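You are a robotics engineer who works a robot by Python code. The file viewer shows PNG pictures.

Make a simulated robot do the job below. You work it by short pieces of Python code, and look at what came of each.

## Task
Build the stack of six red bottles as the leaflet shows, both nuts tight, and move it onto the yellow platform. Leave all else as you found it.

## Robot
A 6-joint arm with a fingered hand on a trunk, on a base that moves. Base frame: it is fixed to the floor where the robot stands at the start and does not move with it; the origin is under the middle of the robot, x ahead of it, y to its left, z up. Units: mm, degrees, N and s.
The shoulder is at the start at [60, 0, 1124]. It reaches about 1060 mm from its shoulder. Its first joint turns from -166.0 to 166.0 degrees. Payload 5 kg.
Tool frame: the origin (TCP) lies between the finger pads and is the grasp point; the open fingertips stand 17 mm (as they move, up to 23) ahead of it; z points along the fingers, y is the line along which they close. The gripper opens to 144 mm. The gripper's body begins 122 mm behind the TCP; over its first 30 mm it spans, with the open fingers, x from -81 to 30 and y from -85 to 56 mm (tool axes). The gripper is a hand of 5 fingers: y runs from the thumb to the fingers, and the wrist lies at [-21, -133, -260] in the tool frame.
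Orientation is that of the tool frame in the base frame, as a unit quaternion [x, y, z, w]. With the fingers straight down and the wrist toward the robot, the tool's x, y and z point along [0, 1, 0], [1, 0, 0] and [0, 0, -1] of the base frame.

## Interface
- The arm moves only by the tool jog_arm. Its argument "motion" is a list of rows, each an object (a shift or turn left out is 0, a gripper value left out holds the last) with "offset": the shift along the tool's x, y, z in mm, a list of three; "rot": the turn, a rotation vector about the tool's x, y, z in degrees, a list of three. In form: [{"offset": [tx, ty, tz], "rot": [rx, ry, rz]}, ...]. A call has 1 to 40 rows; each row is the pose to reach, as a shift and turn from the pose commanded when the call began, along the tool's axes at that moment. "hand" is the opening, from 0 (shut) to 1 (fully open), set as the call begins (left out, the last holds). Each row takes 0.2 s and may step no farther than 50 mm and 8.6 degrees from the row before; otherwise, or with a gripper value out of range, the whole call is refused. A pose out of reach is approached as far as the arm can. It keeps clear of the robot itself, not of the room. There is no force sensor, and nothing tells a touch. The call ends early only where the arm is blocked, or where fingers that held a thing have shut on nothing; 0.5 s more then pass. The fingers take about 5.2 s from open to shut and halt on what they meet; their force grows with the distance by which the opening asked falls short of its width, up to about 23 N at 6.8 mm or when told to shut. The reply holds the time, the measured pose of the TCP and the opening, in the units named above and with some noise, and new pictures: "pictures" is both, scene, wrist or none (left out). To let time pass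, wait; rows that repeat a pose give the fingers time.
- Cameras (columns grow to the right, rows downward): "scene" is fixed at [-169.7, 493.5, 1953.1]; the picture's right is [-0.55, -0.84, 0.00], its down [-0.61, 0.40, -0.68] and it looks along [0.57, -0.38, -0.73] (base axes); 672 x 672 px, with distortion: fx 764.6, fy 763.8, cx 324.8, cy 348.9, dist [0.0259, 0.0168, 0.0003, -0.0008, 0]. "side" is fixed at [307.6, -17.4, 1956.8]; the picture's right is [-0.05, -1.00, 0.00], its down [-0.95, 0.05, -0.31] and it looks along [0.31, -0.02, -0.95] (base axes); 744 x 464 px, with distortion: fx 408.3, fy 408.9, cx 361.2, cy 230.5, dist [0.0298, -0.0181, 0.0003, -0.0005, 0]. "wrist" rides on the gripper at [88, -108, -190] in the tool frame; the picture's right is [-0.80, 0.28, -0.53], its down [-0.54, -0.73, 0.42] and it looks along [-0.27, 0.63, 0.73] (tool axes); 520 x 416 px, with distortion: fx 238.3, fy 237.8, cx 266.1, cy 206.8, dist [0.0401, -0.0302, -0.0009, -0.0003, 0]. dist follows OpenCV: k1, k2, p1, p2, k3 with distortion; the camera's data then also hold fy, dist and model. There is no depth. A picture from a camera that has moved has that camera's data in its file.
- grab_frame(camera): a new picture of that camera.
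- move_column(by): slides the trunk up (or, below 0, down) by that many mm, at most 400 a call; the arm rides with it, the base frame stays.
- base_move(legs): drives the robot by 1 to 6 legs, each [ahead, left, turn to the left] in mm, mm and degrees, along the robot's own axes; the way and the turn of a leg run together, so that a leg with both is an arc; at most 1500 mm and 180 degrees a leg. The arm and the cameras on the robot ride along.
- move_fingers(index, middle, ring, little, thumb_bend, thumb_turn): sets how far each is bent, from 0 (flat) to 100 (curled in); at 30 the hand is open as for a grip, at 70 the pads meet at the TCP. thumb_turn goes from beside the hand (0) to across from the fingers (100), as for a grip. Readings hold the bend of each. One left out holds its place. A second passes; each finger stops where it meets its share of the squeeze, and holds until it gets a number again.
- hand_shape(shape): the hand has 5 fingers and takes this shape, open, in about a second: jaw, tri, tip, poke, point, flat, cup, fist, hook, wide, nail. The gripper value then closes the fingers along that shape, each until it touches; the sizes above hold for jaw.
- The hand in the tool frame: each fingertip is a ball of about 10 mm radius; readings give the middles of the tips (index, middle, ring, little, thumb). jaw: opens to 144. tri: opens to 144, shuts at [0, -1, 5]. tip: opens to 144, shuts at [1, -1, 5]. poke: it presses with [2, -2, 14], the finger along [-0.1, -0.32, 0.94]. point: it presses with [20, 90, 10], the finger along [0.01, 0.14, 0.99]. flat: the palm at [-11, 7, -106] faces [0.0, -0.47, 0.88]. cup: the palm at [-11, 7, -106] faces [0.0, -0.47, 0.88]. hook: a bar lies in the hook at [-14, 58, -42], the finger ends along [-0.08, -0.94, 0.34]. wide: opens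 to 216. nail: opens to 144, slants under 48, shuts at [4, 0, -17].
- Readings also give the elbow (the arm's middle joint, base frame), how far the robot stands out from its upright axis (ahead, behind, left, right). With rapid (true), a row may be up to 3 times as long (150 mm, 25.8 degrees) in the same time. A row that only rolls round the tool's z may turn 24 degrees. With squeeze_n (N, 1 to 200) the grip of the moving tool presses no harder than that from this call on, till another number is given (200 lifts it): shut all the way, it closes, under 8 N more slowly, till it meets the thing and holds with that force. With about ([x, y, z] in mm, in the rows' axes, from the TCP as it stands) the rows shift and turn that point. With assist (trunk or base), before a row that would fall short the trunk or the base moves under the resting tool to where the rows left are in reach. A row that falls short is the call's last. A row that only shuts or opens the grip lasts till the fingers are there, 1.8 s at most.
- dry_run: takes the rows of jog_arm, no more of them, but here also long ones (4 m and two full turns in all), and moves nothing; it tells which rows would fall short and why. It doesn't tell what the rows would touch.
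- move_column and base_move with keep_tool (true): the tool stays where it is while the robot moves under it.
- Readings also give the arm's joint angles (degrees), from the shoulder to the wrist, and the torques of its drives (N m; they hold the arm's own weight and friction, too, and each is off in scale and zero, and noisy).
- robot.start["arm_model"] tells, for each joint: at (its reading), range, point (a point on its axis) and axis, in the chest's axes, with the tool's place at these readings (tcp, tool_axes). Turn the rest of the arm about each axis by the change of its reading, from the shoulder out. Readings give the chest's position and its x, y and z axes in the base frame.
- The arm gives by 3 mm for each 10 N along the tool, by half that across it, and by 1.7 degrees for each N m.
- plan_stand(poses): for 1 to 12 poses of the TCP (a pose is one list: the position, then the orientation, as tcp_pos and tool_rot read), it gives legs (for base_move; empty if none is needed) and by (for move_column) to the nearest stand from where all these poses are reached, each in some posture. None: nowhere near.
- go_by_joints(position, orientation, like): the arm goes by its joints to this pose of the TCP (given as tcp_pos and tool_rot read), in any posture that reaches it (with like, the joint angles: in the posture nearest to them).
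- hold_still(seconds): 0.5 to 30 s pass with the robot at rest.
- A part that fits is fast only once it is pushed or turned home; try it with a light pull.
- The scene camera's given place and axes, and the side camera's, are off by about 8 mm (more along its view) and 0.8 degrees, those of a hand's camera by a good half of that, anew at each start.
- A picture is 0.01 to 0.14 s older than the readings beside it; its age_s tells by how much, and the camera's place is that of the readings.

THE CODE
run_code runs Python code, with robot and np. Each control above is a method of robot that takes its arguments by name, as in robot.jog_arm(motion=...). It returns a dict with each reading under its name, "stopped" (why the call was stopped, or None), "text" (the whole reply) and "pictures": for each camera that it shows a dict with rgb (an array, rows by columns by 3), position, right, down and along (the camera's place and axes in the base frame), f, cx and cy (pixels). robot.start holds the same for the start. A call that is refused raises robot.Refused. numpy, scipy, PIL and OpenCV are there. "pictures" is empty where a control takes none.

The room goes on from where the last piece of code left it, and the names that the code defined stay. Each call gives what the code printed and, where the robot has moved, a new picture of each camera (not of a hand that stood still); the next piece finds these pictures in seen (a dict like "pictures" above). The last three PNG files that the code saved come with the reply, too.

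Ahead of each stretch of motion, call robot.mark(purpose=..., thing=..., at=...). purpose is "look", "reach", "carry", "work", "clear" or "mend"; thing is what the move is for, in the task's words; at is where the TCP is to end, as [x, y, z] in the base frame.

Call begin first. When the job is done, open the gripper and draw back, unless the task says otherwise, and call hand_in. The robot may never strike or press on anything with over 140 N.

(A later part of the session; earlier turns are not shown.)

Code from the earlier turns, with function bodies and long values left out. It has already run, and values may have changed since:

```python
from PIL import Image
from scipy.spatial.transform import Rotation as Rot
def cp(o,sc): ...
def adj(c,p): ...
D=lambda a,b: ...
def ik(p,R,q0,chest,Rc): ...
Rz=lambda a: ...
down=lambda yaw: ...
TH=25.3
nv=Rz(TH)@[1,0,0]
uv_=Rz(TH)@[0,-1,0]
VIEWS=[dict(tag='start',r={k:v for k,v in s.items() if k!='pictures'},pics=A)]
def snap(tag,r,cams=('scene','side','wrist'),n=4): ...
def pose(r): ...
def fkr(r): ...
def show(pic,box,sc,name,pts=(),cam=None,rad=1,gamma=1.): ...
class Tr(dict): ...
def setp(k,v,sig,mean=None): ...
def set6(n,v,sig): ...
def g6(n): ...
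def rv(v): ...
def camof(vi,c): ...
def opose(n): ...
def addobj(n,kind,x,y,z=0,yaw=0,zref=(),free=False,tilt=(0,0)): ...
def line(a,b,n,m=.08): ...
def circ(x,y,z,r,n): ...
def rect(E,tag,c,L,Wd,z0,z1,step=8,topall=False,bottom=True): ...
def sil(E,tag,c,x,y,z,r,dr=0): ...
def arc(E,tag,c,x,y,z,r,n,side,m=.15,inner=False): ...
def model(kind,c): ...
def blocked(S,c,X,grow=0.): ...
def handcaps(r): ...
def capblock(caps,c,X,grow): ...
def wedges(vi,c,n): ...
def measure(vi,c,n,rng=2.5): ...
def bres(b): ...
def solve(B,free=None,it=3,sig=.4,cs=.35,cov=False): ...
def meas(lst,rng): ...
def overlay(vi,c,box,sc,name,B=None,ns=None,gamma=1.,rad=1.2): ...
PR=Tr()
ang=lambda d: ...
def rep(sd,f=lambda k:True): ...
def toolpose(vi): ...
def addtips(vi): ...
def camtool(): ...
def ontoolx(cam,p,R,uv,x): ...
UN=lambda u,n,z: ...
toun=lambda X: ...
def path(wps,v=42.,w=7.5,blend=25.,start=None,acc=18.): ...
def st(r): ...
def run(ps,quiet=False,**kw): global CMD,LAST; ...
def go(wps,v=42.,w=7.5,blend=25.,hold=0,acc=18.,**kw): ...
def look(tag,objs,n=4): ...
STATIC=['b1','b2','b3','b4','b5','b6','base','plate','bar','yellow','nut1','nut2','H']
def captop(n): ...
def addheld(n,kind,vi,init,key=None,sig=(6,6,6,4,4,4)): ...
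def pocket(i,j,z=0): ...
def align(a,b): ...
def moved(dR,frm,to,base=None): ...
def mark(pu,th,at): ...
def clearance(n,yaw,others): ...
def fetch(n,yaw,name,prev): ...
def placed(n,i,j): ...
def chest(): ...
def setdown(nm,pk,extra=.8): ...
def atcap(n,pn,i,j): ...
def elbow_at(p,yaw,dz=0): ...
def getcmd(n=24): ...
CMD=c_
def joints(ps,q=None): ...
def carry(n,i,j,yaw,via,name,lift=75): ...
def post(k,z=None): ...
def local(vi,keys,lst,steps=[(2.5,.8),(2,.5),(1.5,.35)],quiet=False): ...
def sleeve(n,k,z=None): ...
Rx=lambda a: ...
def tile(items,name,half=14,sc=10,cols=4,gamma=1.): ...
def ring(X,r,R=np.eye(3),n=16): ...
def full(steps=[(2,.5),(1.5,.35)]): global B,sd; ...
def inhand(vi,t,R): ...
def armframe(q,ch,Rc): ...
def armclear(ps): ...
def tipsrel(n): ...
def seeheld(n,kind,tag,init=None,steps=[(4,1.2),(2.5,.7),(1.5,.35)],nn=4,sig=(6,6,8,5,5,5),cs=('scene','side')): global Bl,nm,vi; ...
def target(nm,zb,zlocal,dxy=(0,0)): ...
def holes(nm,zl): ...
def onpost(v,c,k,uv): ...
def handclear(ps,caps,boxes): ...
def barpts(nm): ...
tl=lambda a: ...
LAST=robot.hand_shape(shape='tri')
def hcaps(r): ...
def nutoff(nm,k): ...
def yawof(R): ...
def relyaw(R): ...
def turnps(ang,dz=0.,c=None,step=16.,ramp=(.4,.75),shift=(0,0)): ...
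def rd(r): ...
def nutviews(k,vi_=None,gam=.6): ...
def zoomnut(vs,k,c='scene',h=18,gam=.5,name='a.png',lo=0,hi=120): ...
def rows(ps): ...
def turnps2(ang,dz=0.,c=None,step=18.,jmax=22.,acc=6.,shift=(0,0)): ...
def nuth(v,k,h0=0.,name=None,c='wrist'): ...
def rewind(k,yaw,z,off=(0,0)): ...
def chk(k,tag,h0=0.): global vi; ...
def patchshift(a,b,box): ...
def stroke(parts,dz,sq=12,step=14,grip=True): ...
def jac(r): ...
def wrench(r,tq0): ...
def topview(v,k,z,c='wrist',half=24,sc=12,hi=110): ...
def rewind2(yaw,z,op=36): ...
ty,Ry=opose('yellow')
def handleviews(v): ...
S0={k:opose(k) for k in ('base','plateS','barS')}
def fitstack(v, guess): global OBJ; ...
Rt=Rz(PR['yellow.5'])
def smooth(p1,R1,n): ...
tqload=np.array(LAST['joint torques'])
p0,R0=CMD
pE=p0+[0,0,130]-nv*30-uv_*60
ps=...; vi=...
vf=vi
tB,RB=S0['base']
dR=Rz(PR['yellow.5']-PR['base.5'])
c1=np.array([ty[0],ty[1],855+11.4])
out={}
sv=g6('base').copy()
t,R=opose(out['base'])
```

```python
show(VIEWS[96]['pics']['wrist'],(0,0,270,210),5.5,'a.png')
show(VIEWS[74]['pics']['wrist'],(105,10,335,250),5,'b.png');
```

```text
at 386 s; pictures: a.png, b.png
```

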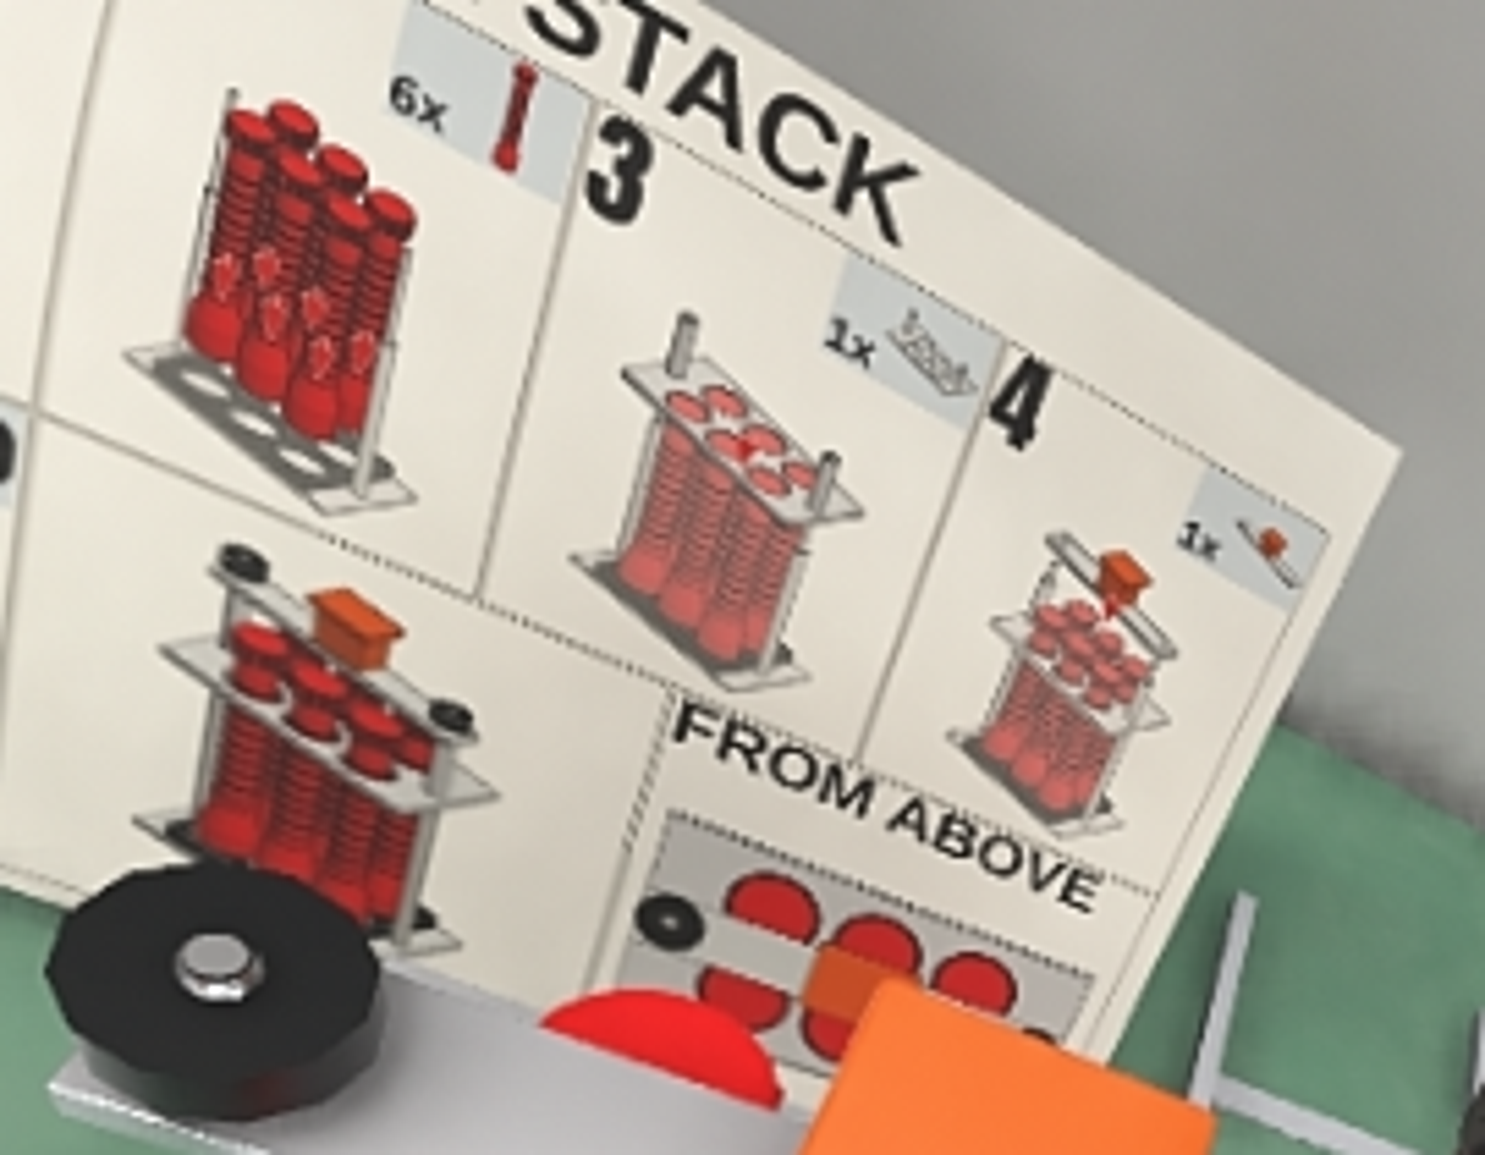

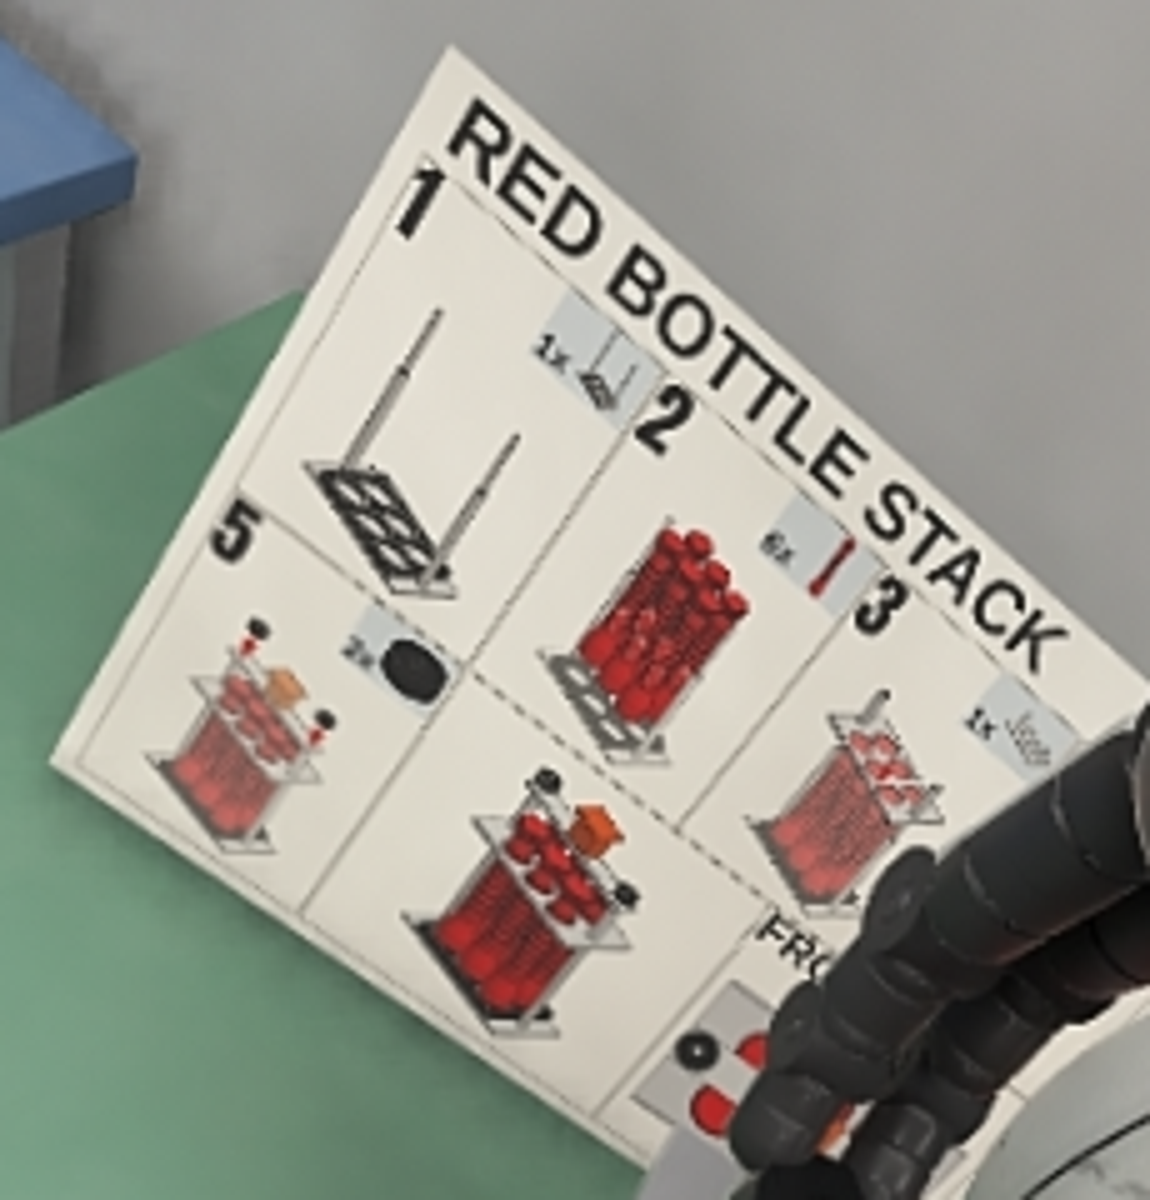

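Request:
hand_in()

```text
Handed in.
```

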